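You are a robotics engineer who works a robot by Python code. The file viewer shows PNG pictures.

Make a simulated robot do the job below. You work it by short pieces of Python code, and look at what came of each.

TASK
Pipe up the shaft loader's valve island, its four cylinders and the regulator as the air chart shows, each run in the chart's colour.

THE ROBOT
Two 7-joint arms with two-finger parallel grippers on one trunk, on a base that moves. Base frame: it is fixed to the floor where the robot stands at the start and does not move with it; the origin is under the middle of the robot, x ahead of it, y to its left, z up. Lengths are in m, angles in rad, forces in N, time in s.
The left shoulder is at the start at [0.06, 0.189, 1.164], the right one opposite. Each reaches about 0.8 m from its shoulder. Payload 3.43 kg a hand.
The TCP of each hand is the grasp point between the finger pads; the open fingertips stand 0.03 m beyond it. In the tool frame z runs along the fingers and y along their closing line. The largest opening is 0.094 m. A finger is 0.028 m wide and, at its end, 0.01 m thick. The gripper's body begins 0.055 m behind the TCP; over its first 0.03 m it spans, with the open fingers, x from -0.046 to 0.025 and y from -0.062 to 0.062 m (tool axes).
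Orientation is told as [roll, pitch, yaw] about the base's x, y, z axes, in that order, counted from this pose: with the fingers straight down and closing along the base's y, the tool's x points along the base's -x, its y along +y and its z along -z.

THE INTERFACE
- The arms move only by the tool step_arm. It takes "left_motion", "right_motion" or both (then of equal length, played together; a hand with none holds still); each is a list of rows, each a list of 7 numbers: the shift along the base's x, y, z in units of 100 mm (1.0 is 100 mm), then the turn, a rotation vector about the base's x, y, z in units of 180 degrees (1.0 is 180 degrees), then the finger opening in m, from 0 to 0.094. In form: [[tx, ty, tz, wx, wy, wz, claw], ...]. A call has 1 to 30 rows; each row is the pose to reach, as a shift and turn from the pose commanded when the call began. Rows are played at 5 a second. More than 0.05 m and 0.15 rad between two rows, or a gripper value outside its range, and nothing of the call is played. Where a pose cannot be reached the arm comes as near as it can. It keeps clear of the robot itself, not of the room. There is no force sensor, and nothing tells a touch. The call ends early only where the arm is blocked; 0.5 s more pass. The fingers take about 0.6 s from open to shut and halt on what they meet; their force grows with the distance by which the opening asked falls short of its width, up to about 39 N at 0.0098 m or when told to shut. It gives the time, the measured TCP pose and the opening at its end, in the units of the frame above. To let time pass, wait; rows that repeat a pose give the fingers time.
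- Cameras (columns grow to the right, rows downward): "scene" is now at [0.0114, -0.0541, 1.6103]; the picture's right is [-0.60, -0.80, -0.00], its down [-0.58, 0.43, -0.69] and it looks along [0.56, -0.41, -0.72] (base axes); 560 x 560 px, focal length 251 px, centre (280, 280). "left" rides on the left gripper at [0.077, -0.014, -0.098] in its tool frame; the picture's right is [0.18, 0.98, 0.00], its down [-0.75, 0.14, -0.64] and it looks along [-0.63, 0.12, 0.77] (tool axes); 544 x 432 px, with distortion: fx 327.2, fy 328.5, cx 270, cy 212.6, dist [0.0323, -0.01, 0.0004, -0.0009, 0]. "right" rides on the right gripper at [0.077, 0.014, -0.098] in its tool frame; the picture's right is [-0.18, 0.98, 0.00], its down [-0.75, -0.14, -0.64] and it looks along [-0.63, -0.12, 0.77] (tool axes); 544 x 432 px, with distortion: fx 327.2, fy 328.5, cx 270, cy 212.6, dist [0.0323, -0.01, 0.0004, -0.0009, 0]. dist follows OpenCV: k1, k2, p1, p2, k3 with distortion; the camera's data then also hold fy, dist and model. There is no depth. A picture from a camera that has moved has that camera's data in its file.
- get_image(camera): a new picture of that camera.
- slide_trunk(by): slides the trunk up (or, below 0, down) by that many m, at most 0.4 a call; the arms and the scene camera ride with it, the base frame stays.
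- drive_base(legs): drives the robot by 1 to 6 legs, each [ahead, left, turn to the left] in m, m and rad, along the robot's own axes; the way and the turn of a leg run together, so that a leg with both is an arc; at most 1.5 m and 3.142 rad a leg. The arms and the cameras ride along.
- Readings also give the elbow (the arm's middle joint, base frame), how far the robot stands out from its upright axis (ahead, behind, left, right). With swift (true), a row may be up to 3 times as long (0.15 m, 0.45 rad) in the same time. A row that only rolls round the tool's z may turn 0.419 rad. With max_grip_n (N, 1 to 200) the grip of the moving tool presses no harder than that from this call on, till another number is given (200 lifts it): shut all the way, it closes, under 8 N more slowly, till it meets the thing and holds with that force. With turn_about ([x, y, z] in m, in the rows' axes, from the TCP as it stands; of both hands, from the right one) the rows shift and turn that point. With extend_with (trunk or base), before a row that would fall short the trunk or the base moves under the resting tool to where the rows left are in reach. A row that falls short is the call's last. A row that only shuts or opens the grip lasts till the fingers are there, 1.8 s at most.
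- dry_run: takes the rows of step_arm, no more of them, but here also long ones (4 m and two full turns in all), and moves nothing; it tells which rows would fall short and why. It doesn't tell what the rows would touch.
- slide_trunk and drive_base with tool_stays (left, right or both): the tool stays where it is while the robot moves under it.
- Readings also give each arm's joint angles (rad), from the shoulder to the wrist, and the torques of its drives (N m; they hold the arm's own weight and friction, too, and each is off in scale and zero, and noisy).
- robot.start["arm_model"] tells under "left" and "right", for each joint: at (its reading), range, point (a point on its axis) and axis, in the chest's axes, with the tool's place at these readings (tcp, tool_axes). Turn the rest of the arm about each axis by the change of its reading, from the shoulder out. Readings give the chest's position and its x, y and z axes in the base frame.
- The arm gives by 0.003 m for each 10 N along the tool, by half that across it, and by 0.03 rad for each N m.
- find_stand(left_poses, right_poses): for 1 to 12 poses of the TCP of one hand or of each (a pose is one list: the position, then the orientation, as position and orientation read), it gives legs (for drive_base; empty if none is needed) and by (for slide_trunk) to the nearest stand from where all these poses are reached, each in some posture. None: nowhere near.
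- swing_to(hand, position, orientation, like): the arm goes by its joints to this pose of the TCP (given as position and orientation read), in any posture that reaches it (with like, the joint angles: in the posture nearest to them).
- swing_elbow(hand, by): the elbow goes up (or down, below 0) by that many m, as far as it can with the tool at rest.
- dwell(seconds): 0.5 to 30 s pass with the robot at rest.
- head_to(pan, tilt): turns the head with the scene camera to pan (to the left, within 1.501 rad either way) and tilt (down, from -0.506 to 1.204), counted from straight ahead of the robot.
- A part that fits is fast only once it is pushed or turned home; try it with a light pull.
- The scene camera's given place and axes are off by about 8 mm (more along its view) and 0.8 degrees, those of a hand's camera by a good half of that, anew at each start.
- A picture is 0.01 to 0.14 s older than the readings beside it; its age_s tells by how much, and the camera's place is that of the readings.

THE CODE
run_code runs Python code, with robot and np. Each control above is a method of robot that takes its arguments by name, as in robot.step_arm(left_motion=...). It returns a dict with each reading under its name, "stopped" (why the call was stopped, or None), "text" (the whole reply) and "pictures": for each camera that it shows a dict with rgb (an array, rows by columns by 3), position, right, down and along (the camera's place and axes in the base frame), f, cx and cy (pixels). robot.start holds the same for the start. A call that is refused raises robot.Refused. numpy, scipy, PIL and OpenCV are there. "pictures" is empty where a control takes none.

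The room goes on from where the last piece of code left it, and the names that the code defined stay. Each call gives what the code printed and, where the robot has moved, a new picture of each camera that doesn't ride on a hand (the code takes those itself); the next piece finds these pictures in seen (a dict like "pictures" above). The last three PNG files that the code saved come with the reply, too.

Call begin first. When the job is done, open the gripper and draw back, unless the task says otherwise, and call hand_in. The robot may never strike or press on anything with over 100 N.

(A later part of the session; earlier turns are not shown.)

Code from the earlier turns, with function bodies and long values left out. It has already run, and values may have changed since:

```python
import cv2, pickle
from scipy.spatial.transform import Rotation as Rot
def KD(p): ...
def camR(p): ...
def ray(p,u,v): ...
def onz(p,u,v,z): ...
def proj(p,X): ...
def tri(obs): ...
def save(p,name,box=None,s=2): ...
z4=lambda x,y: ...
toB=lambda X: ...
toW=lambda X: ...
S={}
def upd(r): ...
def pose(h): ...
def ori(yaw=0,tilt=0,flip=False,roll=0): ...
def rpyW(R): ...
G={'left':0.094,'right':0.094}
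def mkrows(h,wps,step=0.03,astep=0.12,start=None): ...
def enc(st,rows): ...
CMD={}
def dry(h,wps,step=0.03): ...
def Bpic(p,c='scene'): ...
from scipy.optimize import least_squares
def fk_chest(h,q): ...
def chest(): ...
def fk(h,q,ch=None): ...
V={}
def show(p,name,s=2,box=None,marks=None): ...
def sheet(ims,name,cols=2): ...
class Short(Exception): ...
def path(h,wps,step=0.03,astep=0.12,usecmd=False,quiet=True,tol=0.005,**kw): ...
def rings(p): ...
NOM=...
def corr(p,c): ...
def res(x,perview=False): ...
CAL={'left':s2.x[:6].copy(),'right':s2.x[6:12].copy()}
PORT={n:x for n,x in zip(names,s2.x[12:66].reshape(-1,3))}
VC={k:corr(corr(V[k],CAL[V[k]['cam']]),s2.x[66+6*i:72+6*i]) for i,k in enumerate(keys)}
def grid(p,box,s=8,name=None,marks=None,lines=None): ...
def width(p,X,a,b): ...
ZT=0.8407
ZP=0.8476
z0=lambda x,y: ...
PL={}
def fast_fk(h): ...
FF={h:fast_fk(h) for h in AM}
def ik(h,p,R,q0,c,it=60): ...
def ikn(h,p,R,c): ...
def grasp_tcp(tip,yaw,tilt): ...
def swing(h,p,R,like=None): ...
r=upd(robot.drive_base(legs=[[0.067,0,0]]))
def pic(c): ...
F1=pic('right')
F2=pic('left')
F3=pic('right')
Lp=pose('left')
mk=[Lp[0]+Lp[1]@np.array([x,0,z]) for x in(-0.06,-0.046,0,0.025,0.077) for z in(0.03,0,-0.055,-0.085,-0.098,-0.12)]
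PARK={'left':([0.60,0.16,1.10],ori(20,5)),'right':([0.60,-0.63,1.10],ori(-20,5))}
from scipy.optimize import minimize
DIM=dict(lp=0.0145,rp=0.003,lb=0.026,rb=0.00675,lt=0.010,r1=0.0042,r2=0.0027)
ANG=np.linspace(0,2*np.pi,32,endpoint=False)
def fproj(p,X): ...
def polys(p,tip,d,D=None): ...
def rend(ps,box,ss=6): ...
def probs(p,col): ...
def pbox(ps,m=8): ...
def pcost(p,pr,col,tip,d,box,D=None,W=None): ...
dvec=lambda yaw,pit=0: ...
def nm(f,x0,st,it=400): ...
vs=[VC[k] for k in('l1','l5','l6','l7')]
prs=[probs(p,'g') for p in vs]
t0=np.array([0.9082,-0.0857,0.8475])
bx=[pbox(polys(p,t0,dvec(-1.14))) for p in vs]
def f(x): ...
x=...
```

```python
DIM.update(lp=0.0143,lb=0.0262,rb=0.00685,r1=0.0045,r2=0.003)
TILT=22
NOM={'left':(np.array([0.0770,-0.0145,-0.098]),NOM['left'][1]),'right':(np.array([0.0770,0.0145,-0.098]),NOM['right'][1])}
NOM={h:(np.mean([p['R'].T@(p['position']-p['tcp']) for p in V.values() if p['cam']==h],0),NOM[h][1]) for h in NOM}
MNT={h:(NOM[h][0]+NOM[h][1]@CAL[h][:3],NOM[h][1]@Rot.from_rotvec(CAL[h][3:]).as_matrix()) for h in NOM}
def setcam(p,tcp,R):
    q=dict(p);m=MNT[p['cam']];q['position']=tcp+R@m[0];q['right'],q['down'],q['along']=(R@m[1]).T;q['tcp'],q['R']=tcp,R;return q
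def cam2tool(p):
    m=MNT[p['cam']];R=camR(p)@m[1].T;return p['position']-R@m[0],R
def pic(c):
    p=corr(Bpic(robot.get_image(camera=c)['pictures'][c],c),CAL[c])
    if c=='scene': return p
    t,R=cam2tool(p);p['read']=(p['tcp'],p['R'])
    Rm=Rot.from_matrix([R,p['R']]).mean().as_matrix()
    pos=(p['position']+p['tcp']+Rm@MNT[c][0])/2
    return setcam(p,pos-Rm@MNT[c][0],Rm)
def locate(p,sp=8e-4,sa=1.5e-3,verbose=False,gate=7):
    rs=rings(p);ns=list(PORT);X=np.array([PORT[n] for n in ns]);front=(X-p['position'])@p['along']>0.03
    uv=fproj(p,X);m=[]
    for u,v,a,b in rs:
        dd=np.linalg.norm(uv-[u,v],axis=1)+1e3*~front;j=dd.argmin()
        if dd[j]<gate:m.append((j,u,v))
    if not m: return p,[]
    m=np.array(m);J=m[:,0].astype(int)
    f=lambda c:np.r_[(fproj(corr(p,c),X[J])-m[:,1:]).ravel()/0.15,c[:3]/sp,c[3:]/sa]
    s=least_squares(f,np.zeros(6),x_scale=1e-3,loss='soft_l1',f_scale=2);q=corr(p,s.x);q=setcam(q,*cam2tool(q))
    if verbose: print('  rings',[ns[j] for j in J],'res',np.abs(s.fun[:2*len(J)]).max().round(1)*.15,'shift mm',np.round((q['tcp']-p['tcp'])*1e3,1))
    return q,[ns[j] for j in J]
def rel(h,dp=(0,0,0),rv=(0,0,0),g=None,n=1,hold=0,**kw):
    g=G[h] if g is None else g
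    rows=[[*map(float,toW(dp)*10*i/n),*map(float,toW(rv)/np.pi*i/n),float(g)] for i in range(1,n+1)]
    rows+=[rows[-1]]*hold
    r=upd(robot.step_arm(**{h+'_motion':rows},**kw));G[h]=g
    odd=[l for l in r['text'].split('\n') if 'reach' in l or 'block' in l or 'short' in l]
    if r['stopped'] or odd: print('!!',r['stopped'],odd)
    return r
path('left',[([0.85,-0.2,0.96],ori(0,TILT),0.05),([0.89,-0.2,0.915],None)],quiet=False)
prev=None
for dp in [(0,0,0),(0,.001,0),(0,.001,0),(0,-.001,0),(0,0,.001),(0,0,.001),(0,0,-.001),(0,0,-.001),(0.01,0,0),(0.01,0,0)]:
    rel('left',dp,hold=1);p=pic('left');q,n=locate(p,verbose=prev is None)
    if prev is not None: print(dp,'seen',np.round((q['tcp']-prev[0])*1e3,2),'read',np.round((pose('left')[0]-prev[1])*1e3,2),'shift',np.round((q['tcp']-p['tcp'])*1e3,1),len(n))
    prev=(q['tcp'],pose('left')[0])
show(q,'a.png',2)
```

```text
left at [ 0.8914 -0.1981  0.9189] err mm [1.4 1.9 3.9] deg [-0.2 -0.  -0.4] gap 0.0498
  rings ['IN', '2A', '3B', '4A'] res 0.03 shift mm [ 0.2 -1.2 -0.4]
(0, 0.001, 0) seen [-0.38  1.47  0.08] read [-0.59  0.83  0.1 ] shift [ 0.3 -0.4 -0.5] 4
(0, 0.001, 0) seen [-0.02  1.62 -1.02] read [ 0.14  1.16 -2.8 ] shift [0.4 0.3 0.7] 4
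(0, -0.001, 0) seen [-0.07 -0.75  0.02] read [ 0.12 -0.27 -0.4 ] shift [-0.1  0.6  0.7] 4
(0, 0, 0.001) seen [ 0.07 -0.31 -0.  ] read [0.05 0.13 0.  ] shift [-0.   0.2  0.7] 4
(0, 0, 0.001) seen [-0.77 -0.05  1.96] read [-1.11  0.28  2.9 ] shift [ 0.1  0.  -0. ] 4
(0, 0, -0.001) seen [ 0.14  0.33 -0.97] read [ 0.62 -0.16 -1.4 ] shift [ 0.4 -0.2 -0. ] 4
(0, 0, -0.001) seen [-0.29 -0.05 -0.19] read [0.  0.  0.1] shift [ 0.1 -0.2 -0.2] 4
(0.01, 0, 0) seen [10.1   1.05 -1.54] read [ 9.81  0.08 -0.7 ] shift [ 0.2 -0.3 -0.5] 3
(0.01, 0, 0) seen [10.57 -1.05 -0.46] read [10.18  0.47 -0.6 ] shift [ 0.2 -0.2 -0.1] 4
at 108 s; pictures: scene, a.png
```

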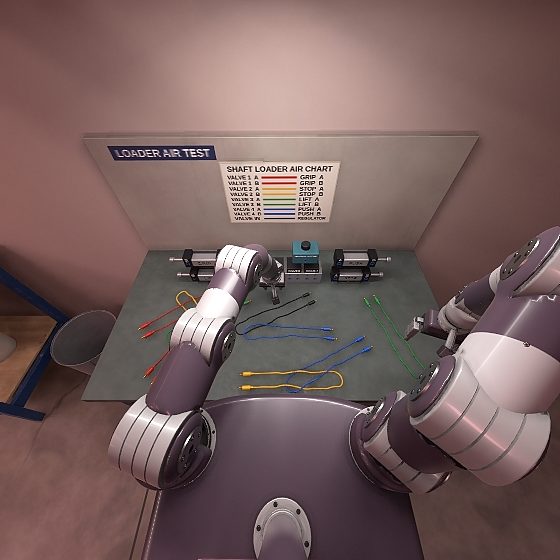

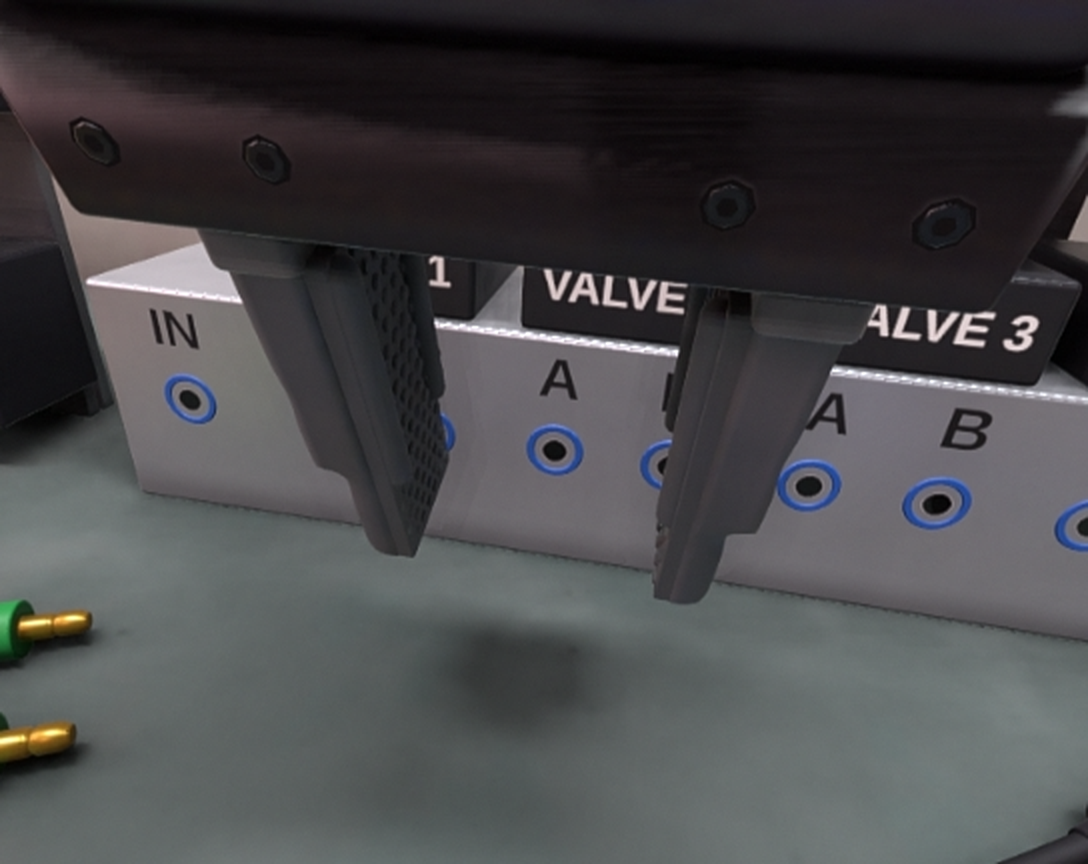

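```python
from scipy.ndimage import map_coordinates
def blueness(p):
    im=p['rgb'].astype(float);n=im.mean(2)+25
    return np.minimum(im[...,2]-im[...,1],im[...,2]-im[...,0])/n
RA=np.linspace(0,2*np.pi,40,endpoint=False);RE=np.c_[0*RA,np.cos(RA),np.sin(RA)];RR=np.linspace(0.004,0.0108,35)
def ringpts(p,b,mask=None):
    out=[]
    for n,X in PORT.items():
        if (X-p['position'])@p['along']<0.04: continue
        c=fproj(p,X[None])[0]
        if not(-10<c[0]<554 and -10<c[1]<330): continue
        P3=X+RE[:,None,:]*RR[None,:,None];uv=fproj(p,P3.reshape(-1,3))
        v=map_coordinates(b,uv[:,::-1].T,order=1,cval=9).reshape(len(RA),-1)
        mk=map_coordinates(mask.astype(float),uv[:,::-1].T,order=1).reshape(len(RA),-1).max(1) if mask is not None else np.zeros(len(RA))
        o=[]
        for i in range(len(RA)):
            w=v[i];pk=w.max()
            if pk<0.25 or pk>5 or mk[i]>0.1: continue
            ww=np.clip((w-0.17)/(0.12),0,1)
            if ww[0]>0.1 or ww[-1]>0.1: continue
            wd=ww.sum()*(RR[1]-RR[0])
            if not 0.0016<wd<0.0042: continue
            r=(ww*RR).sum()/ww.sum();o.append((n,i,fproj(p,(X+RE[i]*r)[None])[0],r,wd))
        if len(o)>=9: out+=o
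    return out
RC=0.0073
def locate2(p,sp=8e-4,sa=1.5e-3,mask=None,verbose=False):
    b=blueness(p);q,_=locate(p,sp,sa)
    for it in range(3):
        pts=ringpts(q,b,mask)
        if not pts: return q,{}
        uv=np.array([o[2] for o in pts]);K,D=KD(p);xn=np.c_[cv2.undistortPoints(uv[:,None],K,D)[:,0],np.ones(len(uv))];X=np.array([PORT[o[0]] for o in pts])
        def f(c):
            pp=corr(p,c);d=xn@camR(pp).T;Y=pp['position']+d*((X[:,0]-pp['position'][0])/d[:,0])[:,None]
            return np.r_[(np.linalg.norm((Y-X)[:,1:],axis=1)-RC-c[6])/3e-4,c[:3]/sp,c[3:6]/sa,c[6]/1e-4]
        s=least_squares(f,np.zeros(7),x_scale=1e-3,loss='soft_l1',f_scale=1.5);q=corr(p,s.x);q=setcam(q,*cam2tool(q))
    cnt={}
    for o in pts:cnt[o[0]]=cnt.get(o[0],0)+1
    q['rpts']=uv
    if verbose: print('  rings',cnt,'rms mm',round(np.sqrt(np.mean(s.fun[:len(pts)]**2))*.3,2),'r',round(np.median([o[3] for o in pts])*1e3,2),'shift',np.round((q['tcp']-p['tcp'])*1e3,1))
    return q,cnt
locate(p,verbose=True);q,_=locate2(p,verbose=True)
for k in('l3','l8','r3','r6'):
    pp=corr(V[k],CAL[V[k]['cam']]);pp=setcam(pp,*cam2tool(pp));locate(pp,verbose=True);locate2(pp,verbose=True)
def sync(h,a=0.35):
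    p,R=pose(h);c,Rc=CMD[h];CMD[h]=(c+a*(p-c),Rot.from_rotvec(a*Rot.from_matrix(R@Rc.T).as_rotvec()).as_matrix()@Rc)
def go(h,wps,a=0.35,**kw):
    r=path(h,wps,usecmd=True,**kw);sync(h,a);return r
_rel=rel
def rel(h,dp=(0,0,0),rv=(0,0,0),**kw):
    r=_rel(h,dp,rv,**kw);CMD[h]=(CMD[h][0]+np.array(dp),Rot.from_rotvec(rv).as_matrix()@CMD[h][1]);return r
for h in CMD: CMD[h]=pose(h)
CORN=np.array([0.014,0,0.030])
def gpose(tip,yaw,tilt=None,gap=0.003,clear=0.0006):
    tilt=TILT if tilt is None else tilt
    R=ori(yaw,tilt);d=dvec(np.radians(yaw))
    c=np.array(tip)-d*(DIM['lp']+gap+0.028*np.cos(np.radians(tilt)));c[2]=ZT+clear
    return c-R@CORN,R
def fitplug(p,col,tip,yaw,rng=0.012,arng=15,z=None):
    z=ZP if z is None else z
    pr=probs(p,col);tip=np.array([tip[0],tip[1],z]);y0=np.radians(yaw)
    box=pbox(polys(p,tip,dvec(y0)),45 if rng>0.004 else 20);best=[]
    mid=tip-0.025*dvec(y0)
    f=lambda x,box=box:pcost(p,pr,col,np.array([x[0],x[1],z])+0.025*dvec(x[2]),dvec(x[2]),box)
    g=np.arange(-rng,rng+1e-9,0.004)
    for dx in g:
        for dy in g:
            for da in np.radians([-arng,0,arng] if arng else [0]):
                x=[mid[0]+dx,mid[1]+dy,y0+da];best.append((f(x),x))
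    x=min(best,key=lambda t:t[0])[1]
    x,c=nm(f,x,[.002,.002,.08],200)
    t=np.array([x[0],x[1],z])+0.025*dvec(x[2]);box=pbox(polys(p,t,dvec(x[2])),10)
    x,c=nm(lambda x:f(x,box),x,[.0006,.0006,.03],200)
    t=np.array([x[0],x[1],z])+0.025*dvec(x[2]);ar=rend(polys(p,t,dvec(x[2])),box).sum()
    return t,np.degrees(x[2]),-c/ar
def over(p,tip,d,m=25,s=5,marks=None):
    ps=polys(p,tip,d);return grid(p,tuple(pbox(ps,m)),s,lines=[np.r_[q,q[:1]] for q in ps],marks=marks).rotate(180)
tp,R=gpose(*PL['g1a'])
go('left',[([0.84,-0.15,0.95],None),(tp+[-0.01,0,0.05],R,0.05)],quiet=False);print(S['left_joint angles'])
p=pic('left');t,y,sc=fitplug(p,'g',*PL['g1a']);print(t,y,sc)
sheet([show(p,None,1.5),over(p,t,dvec(np.radians(y)))],'a.png')
```

```text
rings ['IN', '2A', '3A', '3B'] res 0.09 shift mm [ 0.2 -0.2 -0.1]
  rings {'IN': 40, '1B': 11, '2A': 40, '2B': 18, '3A': 40, '3B': 40, '4A': 16} rms mm 0.05 r 7.29 shift [ 0.2 -0.3  0.1]
  rings ['REG', 'PUSHA', 'PUSHB', '2A', '2B', '3A', '3B', '4A', '4B', 'STOPA', 'STOPB'] res 0.09 shift mm [-1.   0.7 -0.1]
  rings {'2A': 40, '2B': 40, '3A': 40, '3B': 40, '4A': 40, '4B': 40, 'REG': 21} rms mm 0.04 r 7.24 shift [-0.7  0.8 -0.1]
  rings ['GRIPB', 'GRIPA', 'LIFTB', 'LIFTA', 'IN'] res 0.075 shift mm [ 0.2  0.5 -0.2]
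  rings {'IN': 40, '1A': 20} rms mm 0.03 r 7.29 shift [ 0.1  0.4 -0.1]
  rings ['PUSHB', 'PUSHA', 'STOPB', 'STOPA', '4B'] res 0.06 shift mm [ 0.9  0.2 -0.7]
  rings {'4B': 40} rms mm 0.04 r 7.3 shift [0.  0.2 0. ]
  rings ['PUSHB', 'REG', 'STOPB', 'STOPA', '4B', '4A', '3B', '3A', '2B', '2A', '1B'] res 0.22499999999999998 shift mm [-0.  -0.6  0.4]
  rings {'1A': 27, '1B': 40, '2A': 40, '2B': 40, '3A': 40, '3B': 40, '4A': 40, '4B': 40, 'REG': 36} rms mm 0.06 r 7.23 shift [-0.1 -0.5  0.6]
left at [ 0.8822 -0.0481  0.9251] err mm [ 0.5 -1.2  0.7] deg [ 0.1  0.  -0. ] gap 0.0498
[0.134, 1.386, -0.145, 1.293, -2.461, -0.606, 1.283]
[ 0.9085 -0.0853  0.8476] -64.45019094599219 0.9437533632654109
at 112 s; pictures: scene, a.png
```

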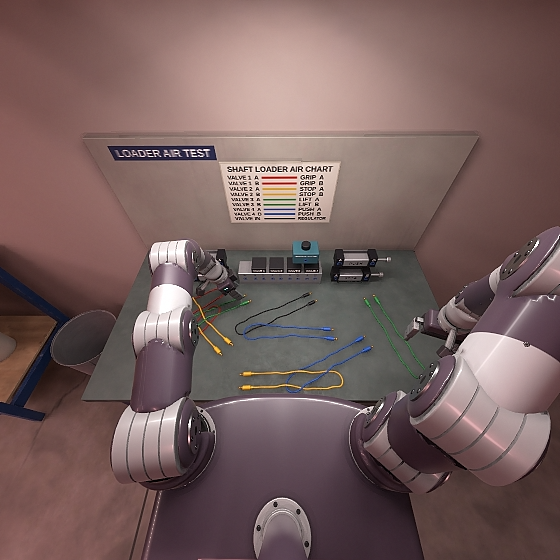

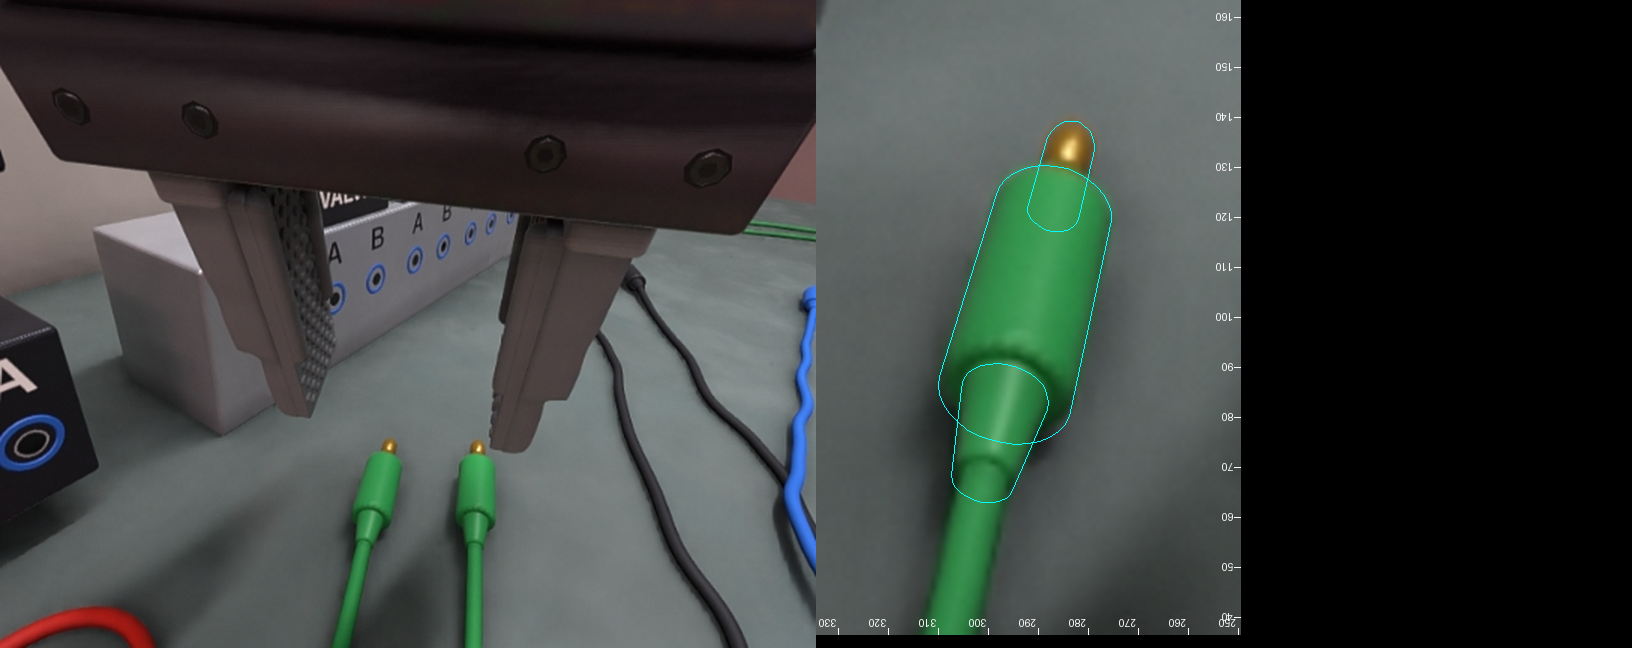

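```python
pp=corr(V['l8'],CAL['left']);pp=setcam(pp,*cam2tool(pp));pp,_=locate(pp)
X=PORT['LIFTA'];b=blueness(pp)
for i in(0,10,20,30): print(np.round(map_coordinates(b,fproj(pp,X+RE[i]*np.linspace(0.003,0.012,19)[:,None])[:,::-1].T,order=1),2))
def ipose(port,back=0.0,up=0.0):
    tp,R=gpose(PORT[port]+[DIM['lp']-back,0,0],0);tp[2]+=PORT[port][2]-ZP+up;return tp,R
tp,R=gpose(t,y)
print(dry('left',[(tp,R),(tp+[0,0,.06],R),(ipose('LIFTB',.05,.02)),ipose('LIFTB',.03),ipose('LIFTB',-0.003)]))
```

```text
[-0.07 -0.05 -0.03  0.02  0.19  0.36  0.5   0.55  0.53  0.51  0.51  0.49  0.46  0.32  0.19  0.05 -0.03 -0.05 -0.06]
[-0.08 -0.03  0.09  0.26  0.41  0.55  0.55  0.54  0.5   0.46  0.44  0.45  0.47  0.36  0.18  0.06 -0.04 -0.06 -0.08]
[-0.2  -0.08 -0.02  0.11  0.36  0.46  0.49  0.53  0.54  0.51  0.49  0.48  0.34  0.18  0.04 -0.03 -0.04 -0.04 -0.03]
[-0.05 -0.02  0.02  0.07  0.2   0.38  0.42  0.42  0.46  0.51  0.52  0.53  0.49  0.43  0.29  0.16  0.05 -0.02 -0.05]
every row is in reach
at 112 s; pictures: scene
```

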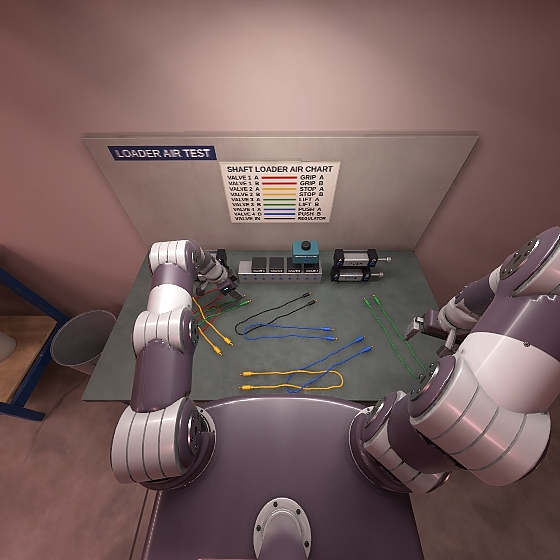

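```python
def blueness(p):
    im=p['rgb'].astype(float);return im[...,2]-np.maximum(im[...,1],im[...,0])
def ringpts(p,b,mask=None):
    out=[]
    for n,X in PORT.items():
        if (X-p['position'])@p['along']<0.04: continue
        c=fproj(p,X[None])[0]
        if not(-10<c[0]<554 and -10<c[1]<330): continue
        P3=X+RE[:,None,:]*RR[None,:,None];uv=fproj(p,P3.reshape(-1,3))
        v=map_coordinates(b,uv[:,::-1].T,order=1,cval=999).reshape(len(RA),-1)
        mk=map_coordinates(mask.astype(float),uv[:,::-1].T,order=1).reshape(len(RA),-1).max(1) if mask is not None else np.zeros(len(RA))
        o=[]
        for i in range(len(RA)):
            w=v[i];pk=w.max();bs=max(w[0],w[-1])
            if pk-bs<14 or pk>300 or mk[i]>0.1: continue
            ww=np.clip(((w-bs)/(pk-bs)-0.35)/0.25,0,1)
            wd=ww.sum()*(RR[1]-RR[0])
            if not 0.0018<wd<0.0038: continue
            r=(ww*RR).sum()/ww.sum();o.append((n,i,fproj(p,(X+RE[i]*r)[None])[0],r,wd))
        if len(o)>=9: out+=o
    return out
for k in('l3','l8','r3','r6'):
    pp=corr(V[k],CAL[V[k]['cam']]);pp=setcam(pp,*cam2tool(pp));locate2(pp,verbose=True)
def best(h):
    p=pic(h);q,c=locate2(p);return q
def nudge(h,target,R,p,g=None,gain=1.0,n=1):
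    "move so that the pose estimated in picture p goes to target"
    return rel(h,(target-p['tcp'])*gain,Rot.from_matrix(R@p['R'].T).as_rotvec()*gain,g=g,n=n,hold=1)
h='left'
go(h,[(tp+[0,0,0.02],R,0.03)],quiet=False)
p=best(h);t,y,sc=fitplug(p,'g',t,y,rng=0,arng=0);print(t,y,sc)
tp,R=gpose(t,y)
nudge(h,tp+[0,0,0.002],R,p,n=3)
p=best(h);t2,y2,sc=fitplug(p,'g',t,y,rng=0,arng=0);print(t2,y2,sc,'err',(p['tcp']-gpose(t2,y2)[0])*1e3)
sheet([show(p,None,1.5),over(p,t2,dvec(np.radians(y2)))],'a.png')
```

```text
rings {'2A': 40, '2B': 40, '3A': 40, '3B': 40, '4A': 40, '4B': 40, 'REG': 40, 'PUSHA': 40, 'PUSHB': 34, 'STOPA': 39, 'STOPB': 35} rms mm 0.06 r 7.22 shift [-0.9  0.8 -0.1]
  rings {'IN': 40, '1A': 20, 'GRIPA': 40, 'GRIPB': 12, 'LIFTA': 34} rms mm 0.06 r 7.27 shift [ 0.1  0.4 -0.2]
  rings {'4B': 40, 'PUSHA': 40, 'PUSHB': 16, 'STOPA': 40, 'STOPB': 17} rms mm 0.08 r 7.23 shift [ 1.   0.2 -0.5]
  rings {'1A': 27, '1B': 40, '2A': 40, '2B': 40, '3A': 40, '3B': 39, '4A': 39, '4B': 38, 'REG': 40, 'PUSHB': 14, 'STOPA': 23, 'STOPB': 19} rms mm 0.06 r 7.2 shift [ 0.1 -0.6  0.5]
left at [ 0.891  -0.0493  0.8947] err mm [ 0.3 -1.4  0.3] deg [ 0.1 -0.1  0.1] gap 0.03
[ 0.9086 -0.0845  0.8476] -64.23286558344557 0.936855954539512
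[ 0.9084 -0.0846  0.8476] -64.59534348066558 0.915091312667956 err [-0.9049  0.441   2.8521]
at 113 s; pictures: scene, a.png
```

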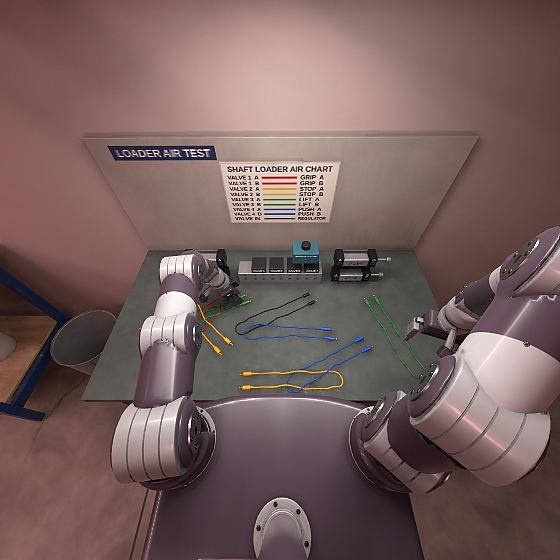

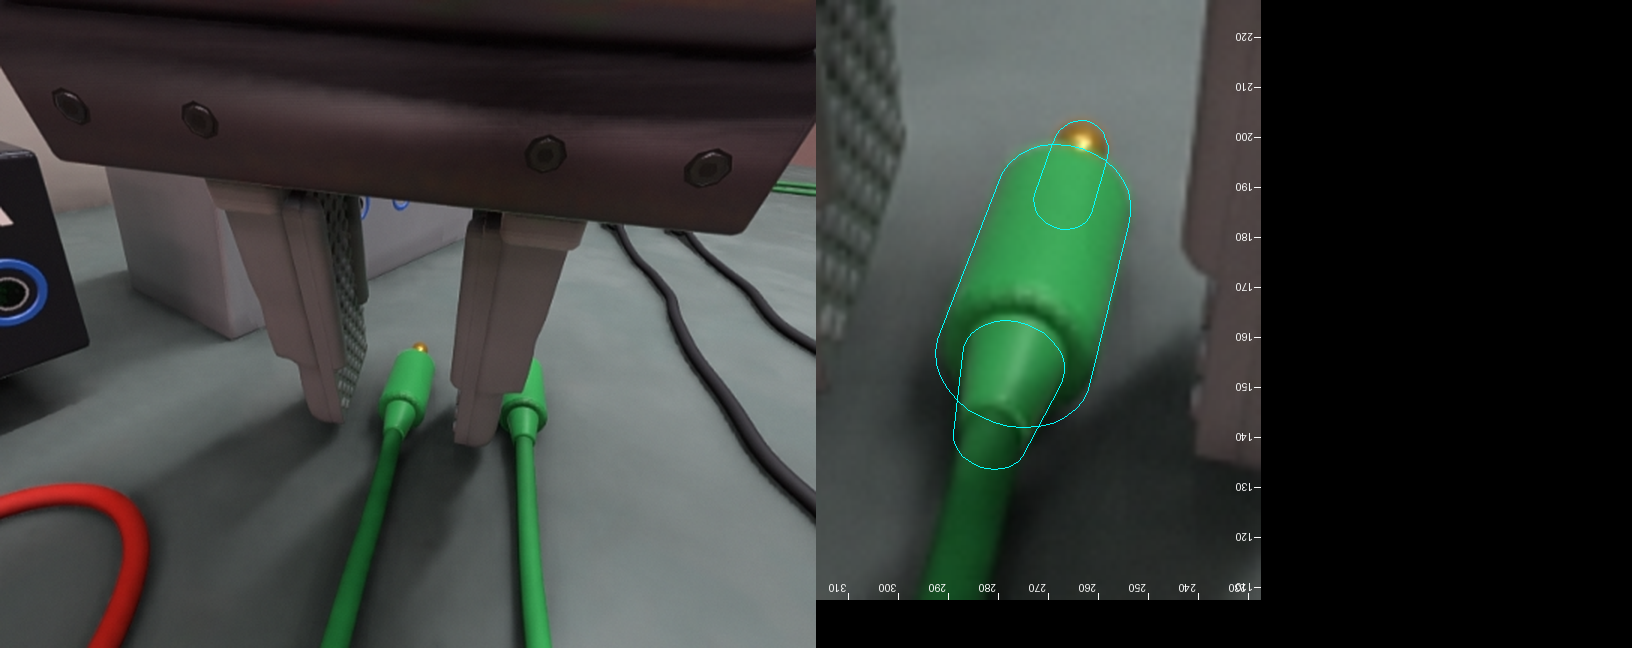

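```python
tp,R=gpose(t2,y2);nudge(h,tp,R,p)
p=best(h);t2,y2,sc=fitplug(p,'g',t,y,rng=0,arng=0);print(t2,y2,sc,'err',(p['tcp']-gpose(t2,y2)[0])*1e3)
def totool(p,t,d): return p['R'].T@(t-p['tcp']),p['R'].T@d
def fromtool(p,t,d): return p['tcp']+p['R']@t,p['R']@d
IH=totool(p,t2,dvec(np.radians(y2)));print(IH)
rel(h,g=0.0);print(S['left_finger_gap'])
p1=best(h)
rel(h,(0,0,0.03),n=2);p2=best(h);print(S['left_finger_gap'])
IH=(IH[0]*[1,0,1],IH[1]*[1,0,1]/np.linalg.norm(IH[1]*[1,0,1]))
sheet([over(p1,*fromtool(p1,*IH),s=7),over(p2,*fromtool(p2,*IH),s=7)],'a.png')
```

```text
[ 0.9083 -0.0845  0.8476] -64.57380833188624 0.9120843573488472 err [-0.0822 -0.0287  0.6771]
(array([-0.028 , -0.0001,  0.0411]), array([-0.9252, -0.0051,  0.3795]))
0.0125
0.0125
at 115 s; pictures: scene, a.png
```

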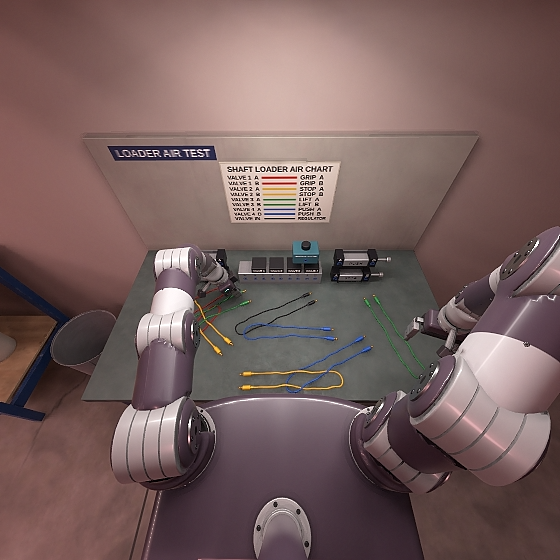

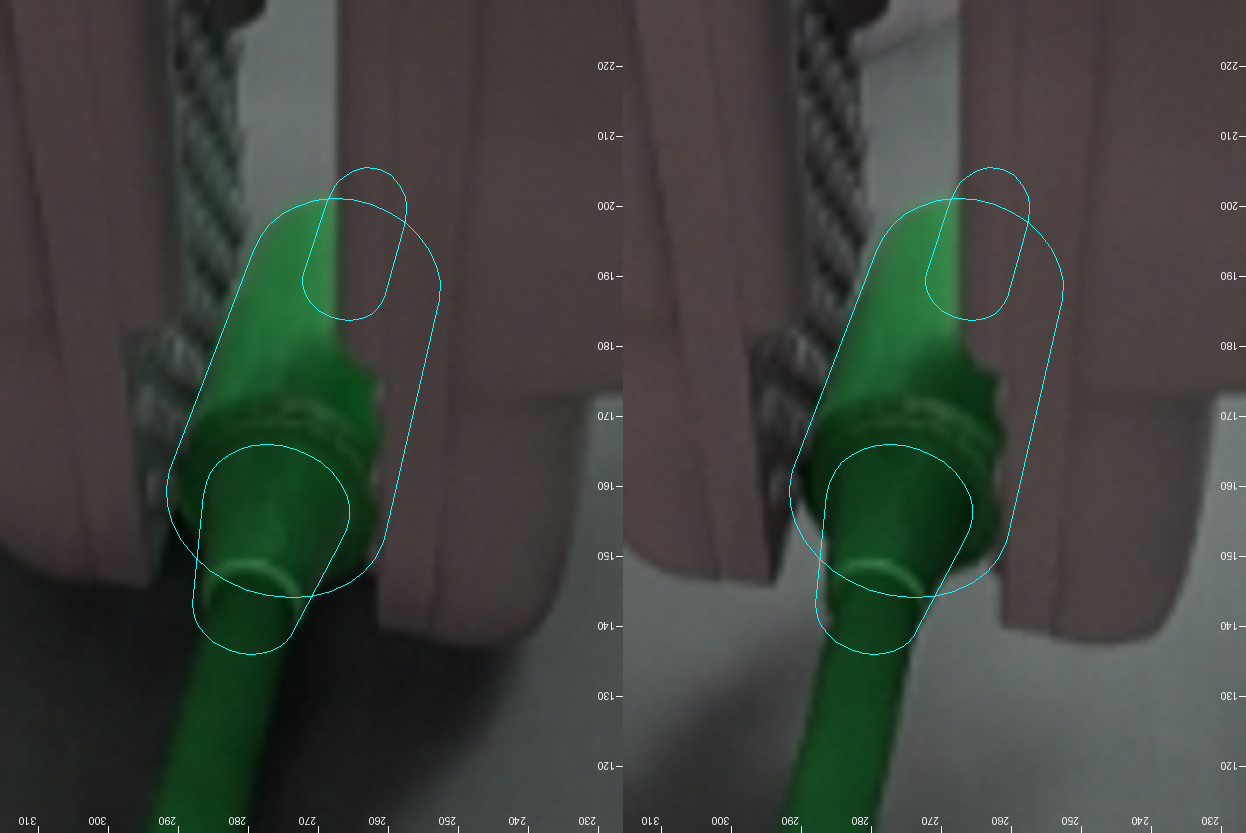

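```python
UU,VV=np.meshgrid(np.arange(544),np.arange(432))
WM={'left':((UU>268.5)|((VV<176)&(UU>263))).astype(float)*(VV>143)}
def ihpose(IH,x):
    t,d=IH;n=np.cross([0,1,0],d);n*=-np.sign(n[2])   # n: up in the grip
    c=t-0.034*d+x[0]*d+x[1]*n+[0,x[2],0];d2=d*np.cos(x[3])+n*np.sin(x[3])
    if len(x)>4: d2=d2+[0,x[4],0];d2/=np.linalg.norm(d2)
    return c+0.034*d2,d2
def inhand(p,col,IH,sig=(1.5e-3,4e-4,1e-3,0.05),verbose=True):
    pr=probs(p,col);box=pbox(polys(p,*fromtool(p,*IH)),14);W=WM[p['cam']]
    sl=np.s_[box[1]:box[3],box[0]:box[2]];c=(1-2*np.maximum(pr[0],pr[1] if col in 'yk' else 0)[sl])*W[sl]
    f=lambda x:(rend(polys(p,*fromtool(p,*ihpose(IH,x))),box,8)*c).sum()+1.0*((x/np.array(sig))**2).sum()
    x=np.zeros(4)
    for _ in range(2): x,cc=nm(f,x,[8e-4,4e-4,5e-4,0.02],250)
    if verbose: print('  in hand: along %.2f up %.2f lat %.2f mm pitch %.1f deg; cost %.0f'%(*(x[:3]*1e3),np.degrees(x[3]),cc))
    return ihpose(IH,x),x
for p_ in(p1,p2): I2,x=inhand(p_,'g',IH)
go('left',[([0.86,-0.08,0.95],ori(-30,TILT)),([0.84,-0.08,0.95],ori(0,TILT))],step=0.02,quiet=False);print(S['left_joint angles'])
go('right',[([0.76,-0.42,1.05],ori(30,15)),([0.84,-0.2,0.965],ori(85,30))],quiet=False);print(S['right_joint angles'])
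upd(robot.dwell(seconds=0.5))
pl=best('left');pr_=best('right');I3,x=inhand(pl,'g',IH)
tw,dw=fromtool(pl,*I3)
mk=fproj(pr_,np.array([pl['tcp']+pl['R']@[x_,-0.0063,0.03] for x_ in(-0.014,0.014)]))
sheet([over(pl,tw,dw,s=7),over(pr_,tw,dw,s=7,marks=mk)],'a.png')
```

```text
in hand: along 0.67 up -0.01 lat 0.01 mm pitch -0.6 deg; cost -1061
  in hand: along 2.09 up 0.02 lat -0.13 mm pitch -2.1 deg; cost -1008
left at [ 0.8401 -0.0799  0.9508] err mm [0.1 0.1 0.8] deg [0.1 0.1 0.1] gap 0.0125
[-0.086, 0.78, 0.611, 1.358, -1.253, 0.035, 1.33]
right at [ 0.8426 -0.2     0.9676] err mm [2.6 0.  2.6] deg [ 0.3  0.2 -0.1] gap 0.0942
[-0.244, 0.904, 0.777, 0.7, 0.787, 0.738, -1.822]
  in hand: along 2.45 up 0.03 lat -0.28 mm pitch -2.2 deg; cost -466
at 124 s; pictures: scene, a.png
```

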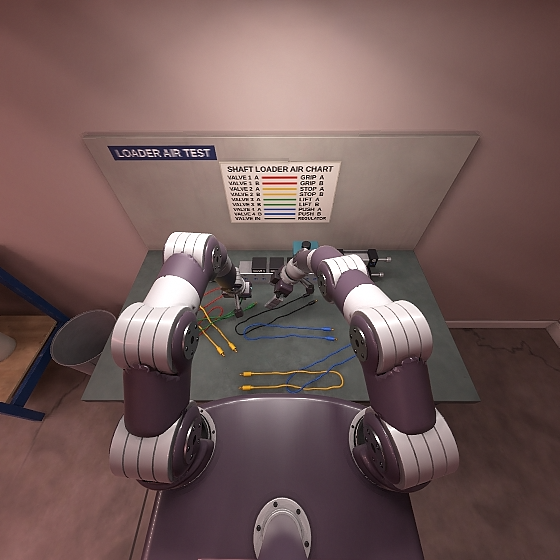

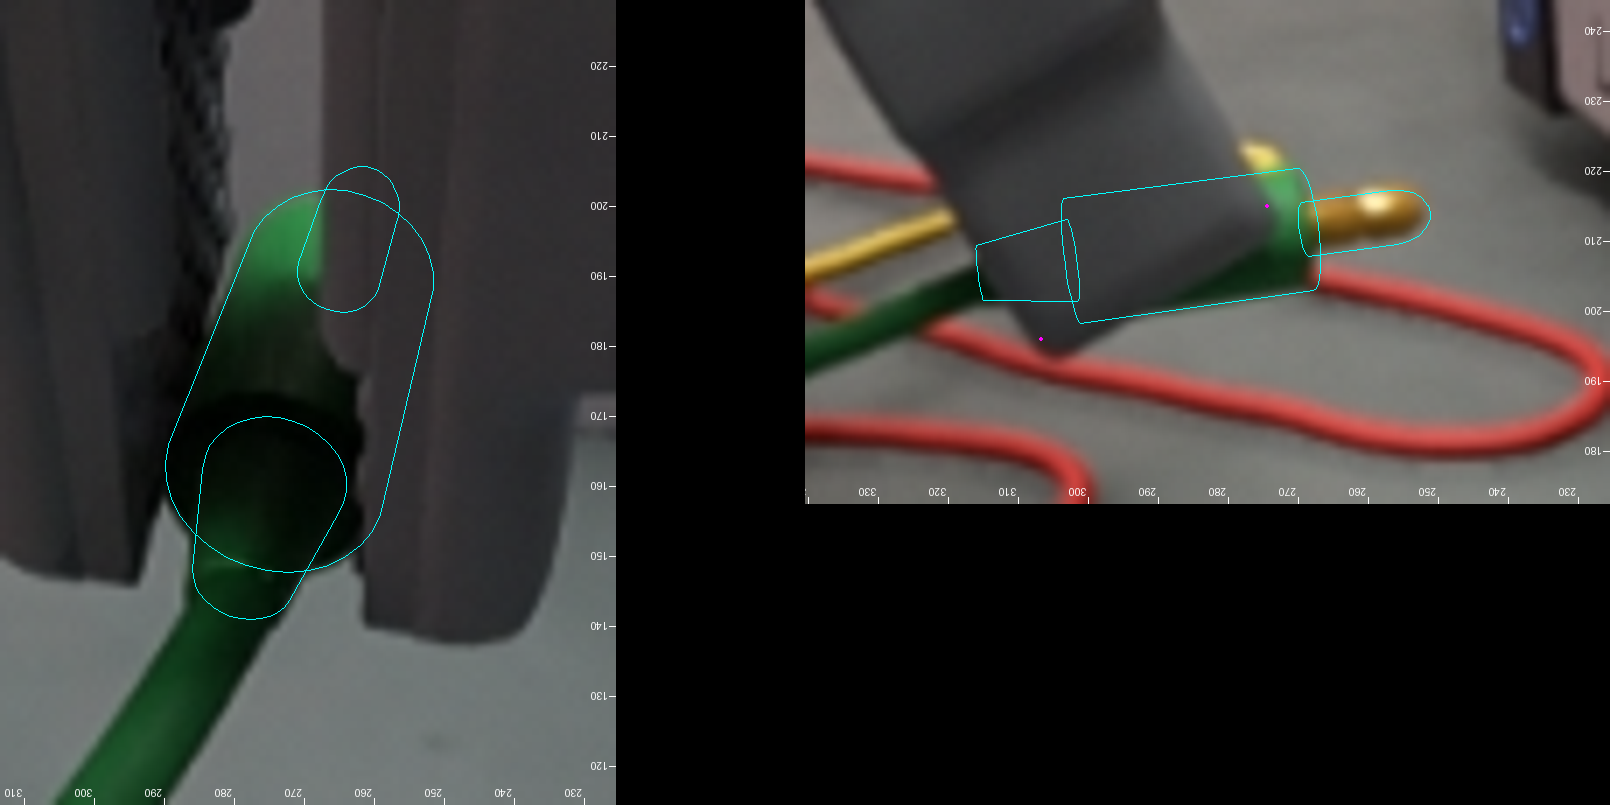

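```python
def fitpin(p,tw,dw,col,r=0.004):
    "shift (along, up) of the pin, seen from the side"
    pr=probs(p,col);box=pbox(polys(p,tw,dw)[:1],12);sl=np.s_[box[1]:box[3],box[0]:box[2]];b=pr[1][sl];up=np.array([0,0,1.])
    def f(x):
        ps=polys(p,tw+x[0]*dw+x[1]*up,dw);bar=rend(ps[1:],box);pin=np.clip(rend(ps,box)-bar,0,1)
        return (pin*(1-2*b)).sum()
    x=min([(a,b_) for a in np.arange(-r,r+1e-9,.001) for b_ in np.arange(-r,r+1e-9,.001)],key=f)
    return nm(f,x,[4e-4,4e-4],100)[0]
tw,dw=fromtool(pl,*IH);x=fitpin(pr_,tw,dw,'g');print(x*1e3)
print(locate2(pic('right'),verbose=True)[1],locate2(pic('left'),verbose=True)[1])
sheet([over(pl,tw,dw,s=7),over(pr_,tw,dw,s=9)],'a.png')
```

```text
[ 2.0129 -0.2831]
  rings {'1A': 19, '1B': 34, '2A': 40, 'LIFTA': 13} rms mm 0.2 r 7.24 shift [ 0.  -0.1 -0.1]
  rings {'1A': 40, '1B': 40, '2A': 40, '2B': 40, '3A': 24, 'LIFTA': 23, 'LIFTB': 26} rms mm 0.05 r 7.24 shift [ 0.7 -0.3  0.5]
{'1A': 19, '1B': 34, '2A': 40, 'LIFTA': 13} {'1A': 40, '1B': 40, '2A': 40, '2B': 40, '3A': 24, 'LIFTA': 23, 'LIFTB': 26}
at 124 s; pictures: none, as the robot has not moved
```

```python
go('right',[([0.76,-0.42,1.05],ori(30,15)),PARK['right']],step=0.04);print(S['right_joint angles'])
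IH=(IH[0]+0.0015*IH[1],IH[1])
def aim(h,port,IH,back):
    "tool pose that puts the pin tip 'back' before the port, plug level"
    d=IH[1];tilt=np.degrees(np.arctan2(d[2],-d[0]));R=ori(0,tilt)
    return PORT[port]-[back,0,0]-R@IH[0],R
def tiperr(h,port,IH,verbose=False):
    p=pic(h);q,c=locate2(p,verbose=verbose);t,d=fromtool(q,*IH);q['cnt']=c
    return q,t-PORT[port],d
def align(h,port,IH,back,tol=0.0005,it=5):
    for i in range(it):
        q,e,d=tiperr(h,port,IH);e2=e+[back,0,0]
        print('  tip-port mm',np.round(e*1e3,1),'dir',np.round(np.degrees(d[1:]),1),q['cnt'])
        if np.linalg.norm(e2[1:])<tol and abs(e2[0])<0.002: break
        if i==it-1: break
        T,R=aim(h,port,IH,back);rv=Rot.from_matrix(R@q['R'].T).as_rotvec()
        if np.linalg.norm(rv)<0.012: rv*=0
        dp=-e2-np.cross(rv,q['R']@IH[0])
        rel(h,dp*(1 if np.linalg.norm(e2)>0.002 else 0.8),rv,n=max(1,int(np.linalg.norm(dp)/0.008)+1),hold=1)
    return q,e
T,R=aim('left','LIFTB',IH,0.025)
go('left',[(T+[-0.03,0,0.03],R),(T,R)],step=0.02,quiet=False);print(S['left_joint angles'])
q,e=align('left','LIFTB',IH,0.025,tol=0.001,it=2);qa=q
q,e=align('left','LIFTB',IH,0.005)
sheet([show(qa,None,1.5),show(q,None,1.5,marks=q.get('rpts')),over(q,*fromtool(q,*IH),s=5)],'a.png')
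```

```text
Traceback (most recent call last):
  File "code28", line 2, in <module>
    go('right',[([0.76,-0.42,1.05],ori(30,15)),PARK['right']],step=0.04);print(S['right_joint angles'])
    ~~^^^^^^^^^^^^^^^^^^^^^^^^^^^^^^^^^^^^^^^^^^^^^^^^^^^^^^^^^^^^^^^^^^
  File "code22", line 49, in go
    r=path(h,wps,usecmd=True,**kw);sync(h,a);return r
  File "code12", line 14, in path
    raise Short(f"{h} stopped={r['stopped']} at {p} err {np.round(e*1000,1)} {np.round(ea,1)} {odd} q={S[h+'_joint angles']}")
Short: right stopped=None at [ 0.6003 -0.6335  1.1038] err [ 0.3 -3.5  3.8] [ 0.2 -0.4 -0.1] [] q=[0.735, 0.026, 0.709, 1.874, 0.091, 0.447, -0.461]
at 128 s; pictures: scene
```

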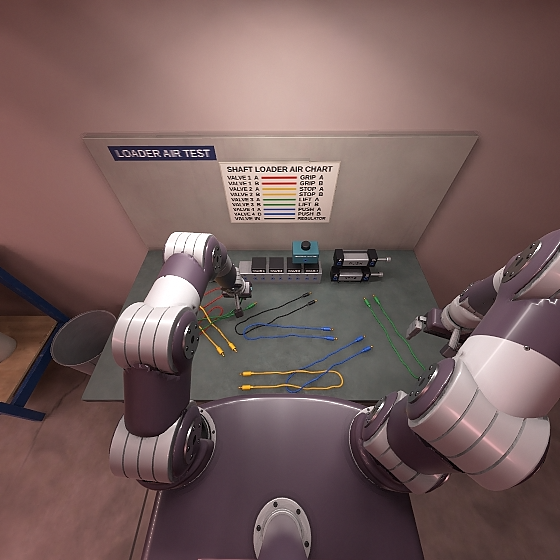

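```python
def go(h,wps,a=0.4,tol=0.009,**kw):
    r=path(h,wps,usecmd=True,tol=tol,**kw);sync(h,a);return r
IH=(IH[0]+0.0015*IH[1],IH[1])
def aim(h,port,IH,back):
    d=IH[1];tilt=np.degrees(np.arctan2(d[2],-d[0]));R=ori(0,tilt)
    return PORT[port]-[back,0,0]-R@IH[0],R
def tiperr(h,port,IH,verbose=False):
    p=pic(h);q,c=locate2(p,verbose=verbose);t,d=fromtool(q,*IH);q['cnt']=c
    return q,t-PORT[port],d
def align(h,port,IH,back,tol=0.0005,it=5):
    for i in range(it):
        q,e,d=tiperr(h,port,IH);e2=e+[back,0,0]
        print('  tip-port mm',np.round(e*1e3,1),'dir',np.round(np.degrees(d[1:]),1),q['cnt'])
        if np.linalg.norm(e2[1:])<tol and abs(e2[0])<0.002: break
        if i==it-1: break
        T,R=aim(h,port,IH,back);rv=Rot.from_matrix(R@q['R'].T).as_rotvec()
        if np.linalg.norm(rv)<0.012: rv*=0
        dp=-e2-np.cross(rv,q['R']@IH[0])
        rel(h,dp*(1 if np.linalg.norm(e2)>0.002 else 0.8),rv,n=max(1,int(np.linalg.norm(dp)/0.008)+1),hold=1)
    return q,e
T,R=aim('left','LIFTB',IH,0.025)
go('left',[(T+[-0.03,0,0.03],R),(T,R)],step=0.02,quiet=False);print(S['left_joint angles'])
q,e=align('left','LIFTB',IH,0.025,tol=0.001,it=2);qa=q
q,e=align('left','LIFTB',IH,0.005)
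sheet([show(qa,None,1.5),show(q,None,1.5,marks=q.get('rpts')),over(q,*fromtool(q,*IH),s=5)],'a.png')
```

```text
left at [0.9013 0.1404 0.907 ] err mm [ 0.4  0.7 -0.6] deg [-0.   0.1  0.4] gap 0.0119
[0.375, 1.489, -0.236, 1.276, -2.621, -0.281, 2.292]
  tip-port mm [-24.8   0.4  -0.2] dir [ 0.4 -0.1] {'LIFTA': 32}
  tip-port mm [-25.   -0.    0.1] dir [ 0.4 -0.1] {'LIFTA': 34}
  tip-port mm [-5.1 -0.4 -0.5] dir [ 0.3 -0.1] {'LIFTA': 20, 'LIFTB': 12}
  tip-port mm [-5.2 -0.4 -0.6] dir [ 0.4 -0.1] {'LIFTA': 20, 'LIFTB': 13}
  tip-port mm [-5.2 -0.3  0.2] dir [ 0.4 -0.1] {'LIFTA': 20, 'LIFTB': 12}
at 135 s; pictures: scene, a.png
```

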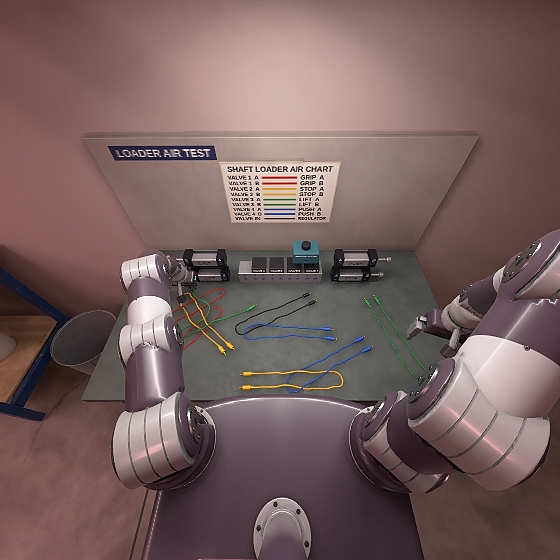

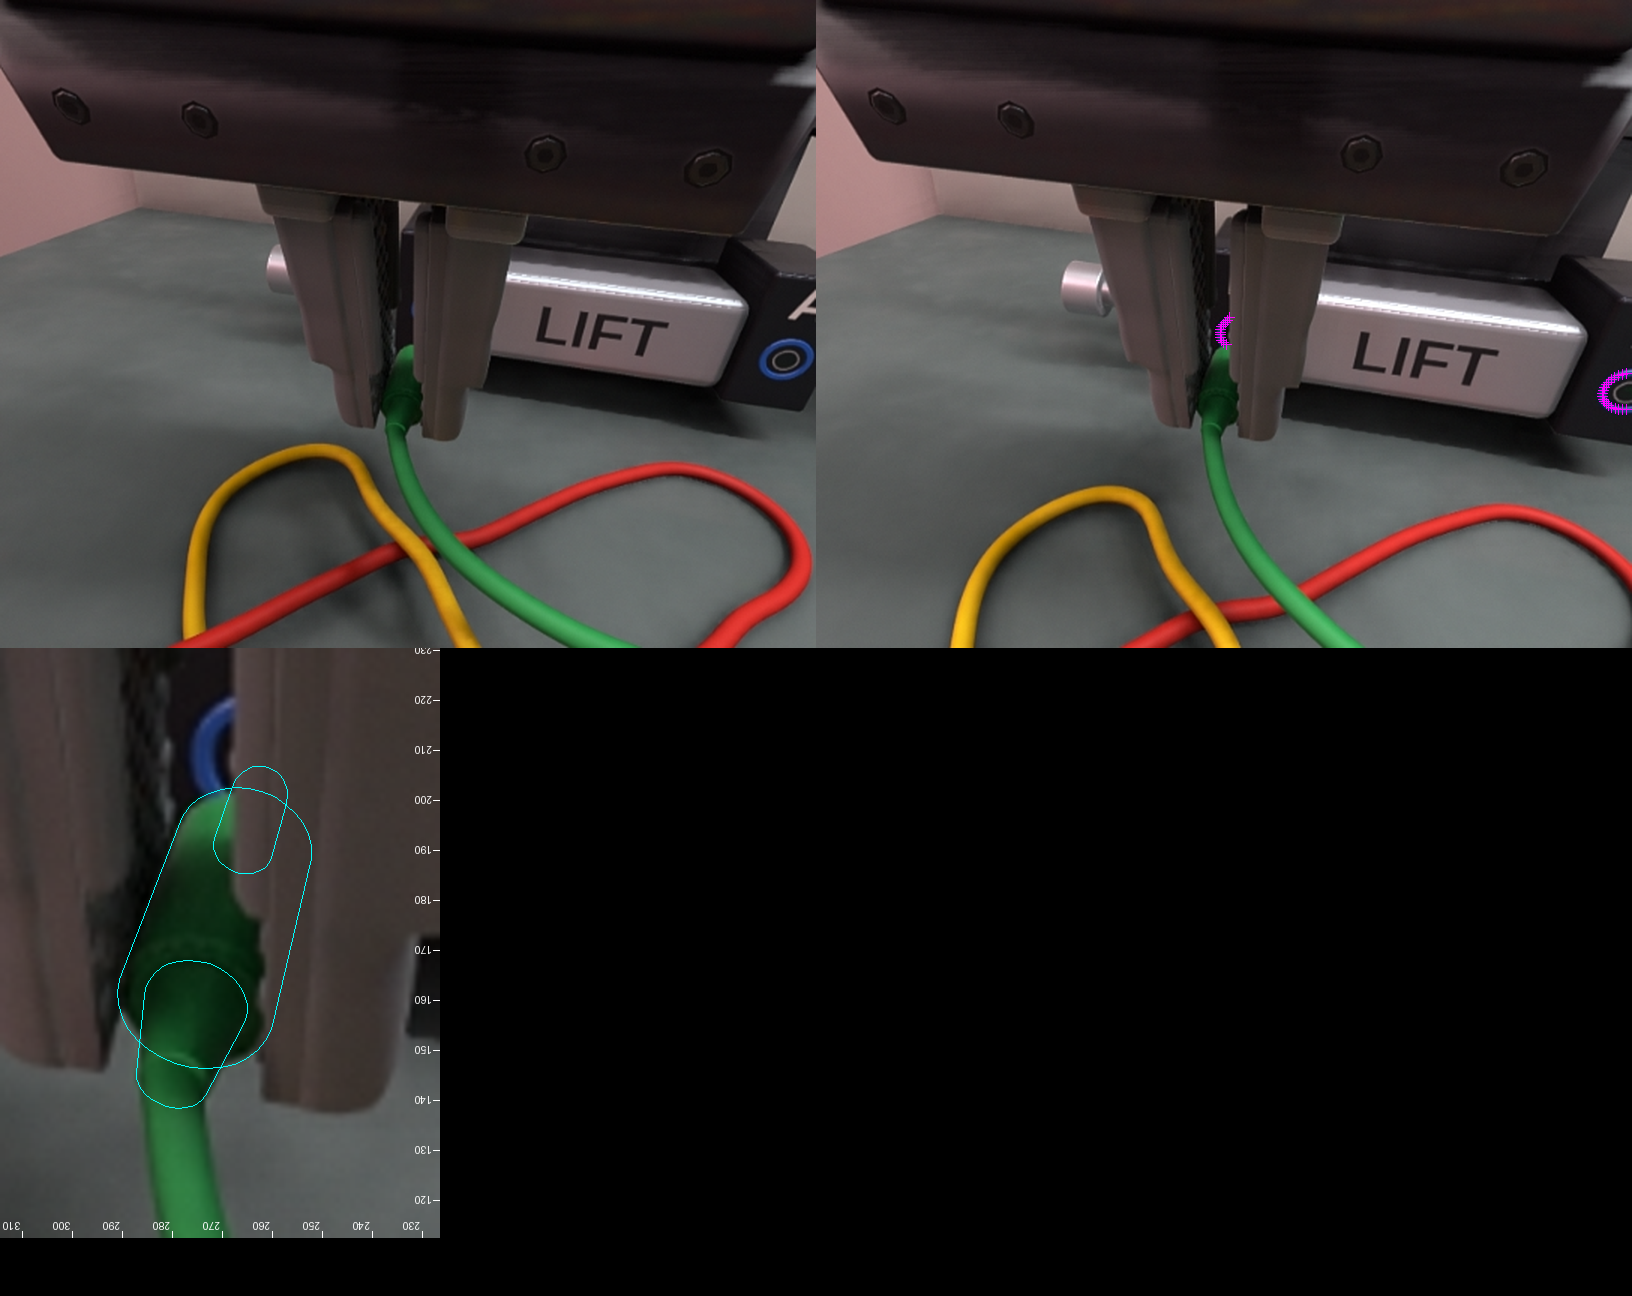

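```python
def force(h,tau0):
    J=FF[h](np.array(S[h+'_joint angles']))[2][:3];dt=np.array(S[h+'_joint torques'])-tau0
    W=1/np.array([.4,.6,.5,.3,.1,.1,.1]);return np.linalg.lstsq(J.T*W[:,None],dt*W,rcond=None)[0]
def push(h,port,IH,steps,e0=None,tau0=None):
    tau0=np.array(S[h+'_joint torques']) if tau0 is None else tau0
    if e0 is None: e0=tiperr(h,port,IH)[1][0]
    cmd=e0;out=[]
    for s in steps:
        rel(h,(s,0,0),n=max(1,int(abs(s)/0.0031)+1),hold=1);cmd+=s
        q,e,d=tiperr(h,port,IH);out.append(q)
        print('  cmd %.1f'%(cmd*1e3),'tip',np.round(e*1e3,1),'lag %.1f'%((cmd-e[0])*1e3),'dir',np.round(np.degrees(d[1:]),1),'F',np.round(force(h,tau0)),'gap',S[h+'_finger_gap'])
        if cmd-e[0]>0.004: break
    return out,e,cmd
tau0=np.array(S['left_joint torques'])
qs,e,cmd=push('left','LIFTB',IH,[0.003]*6,e[0])
sheet([over(q,*fromtool(q,*IH),s=4) for q in qs],'a.png',3)
```

```text
cmd -2.2 tip [-2.   0.7  0.1] lag -0.1 dir [ 0.4 -0.1] F [-0.  0.  0.] gap 0.0119
  cmd 0.8 tip [ 0.7  2.3 -0.2] lag 0.1 dir [ 0.4 -0.1] F [ 0. -0. -0.] gap 0.0119
  cmd 3.8 tip [ 3.1 -0.   0.1] lag 0.8 dir [ 0.4 -0.3] F [ 0. -0.  3.] gap 0.012
  cmd 6.8 tip [ 4.3  0.8 -0.1] lag 2.5 dir [ 0.3 -0.5] F [ 4. -0.  2.] gap 0.0119
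  cmd 9.8 tip [6.8 0.9 0. ] lag 3.0 dir [ 0.4 -0.4] F [ 5. -0. -0.] gap 0.0119
  cmd 12.8 tip [9.1 1.1 0.1] lag 3.7 dir [ 0.4 -0.6] F [ 8. -1.  1.] gap 0.0119
at 139 s; pictures: scene, a.png
```

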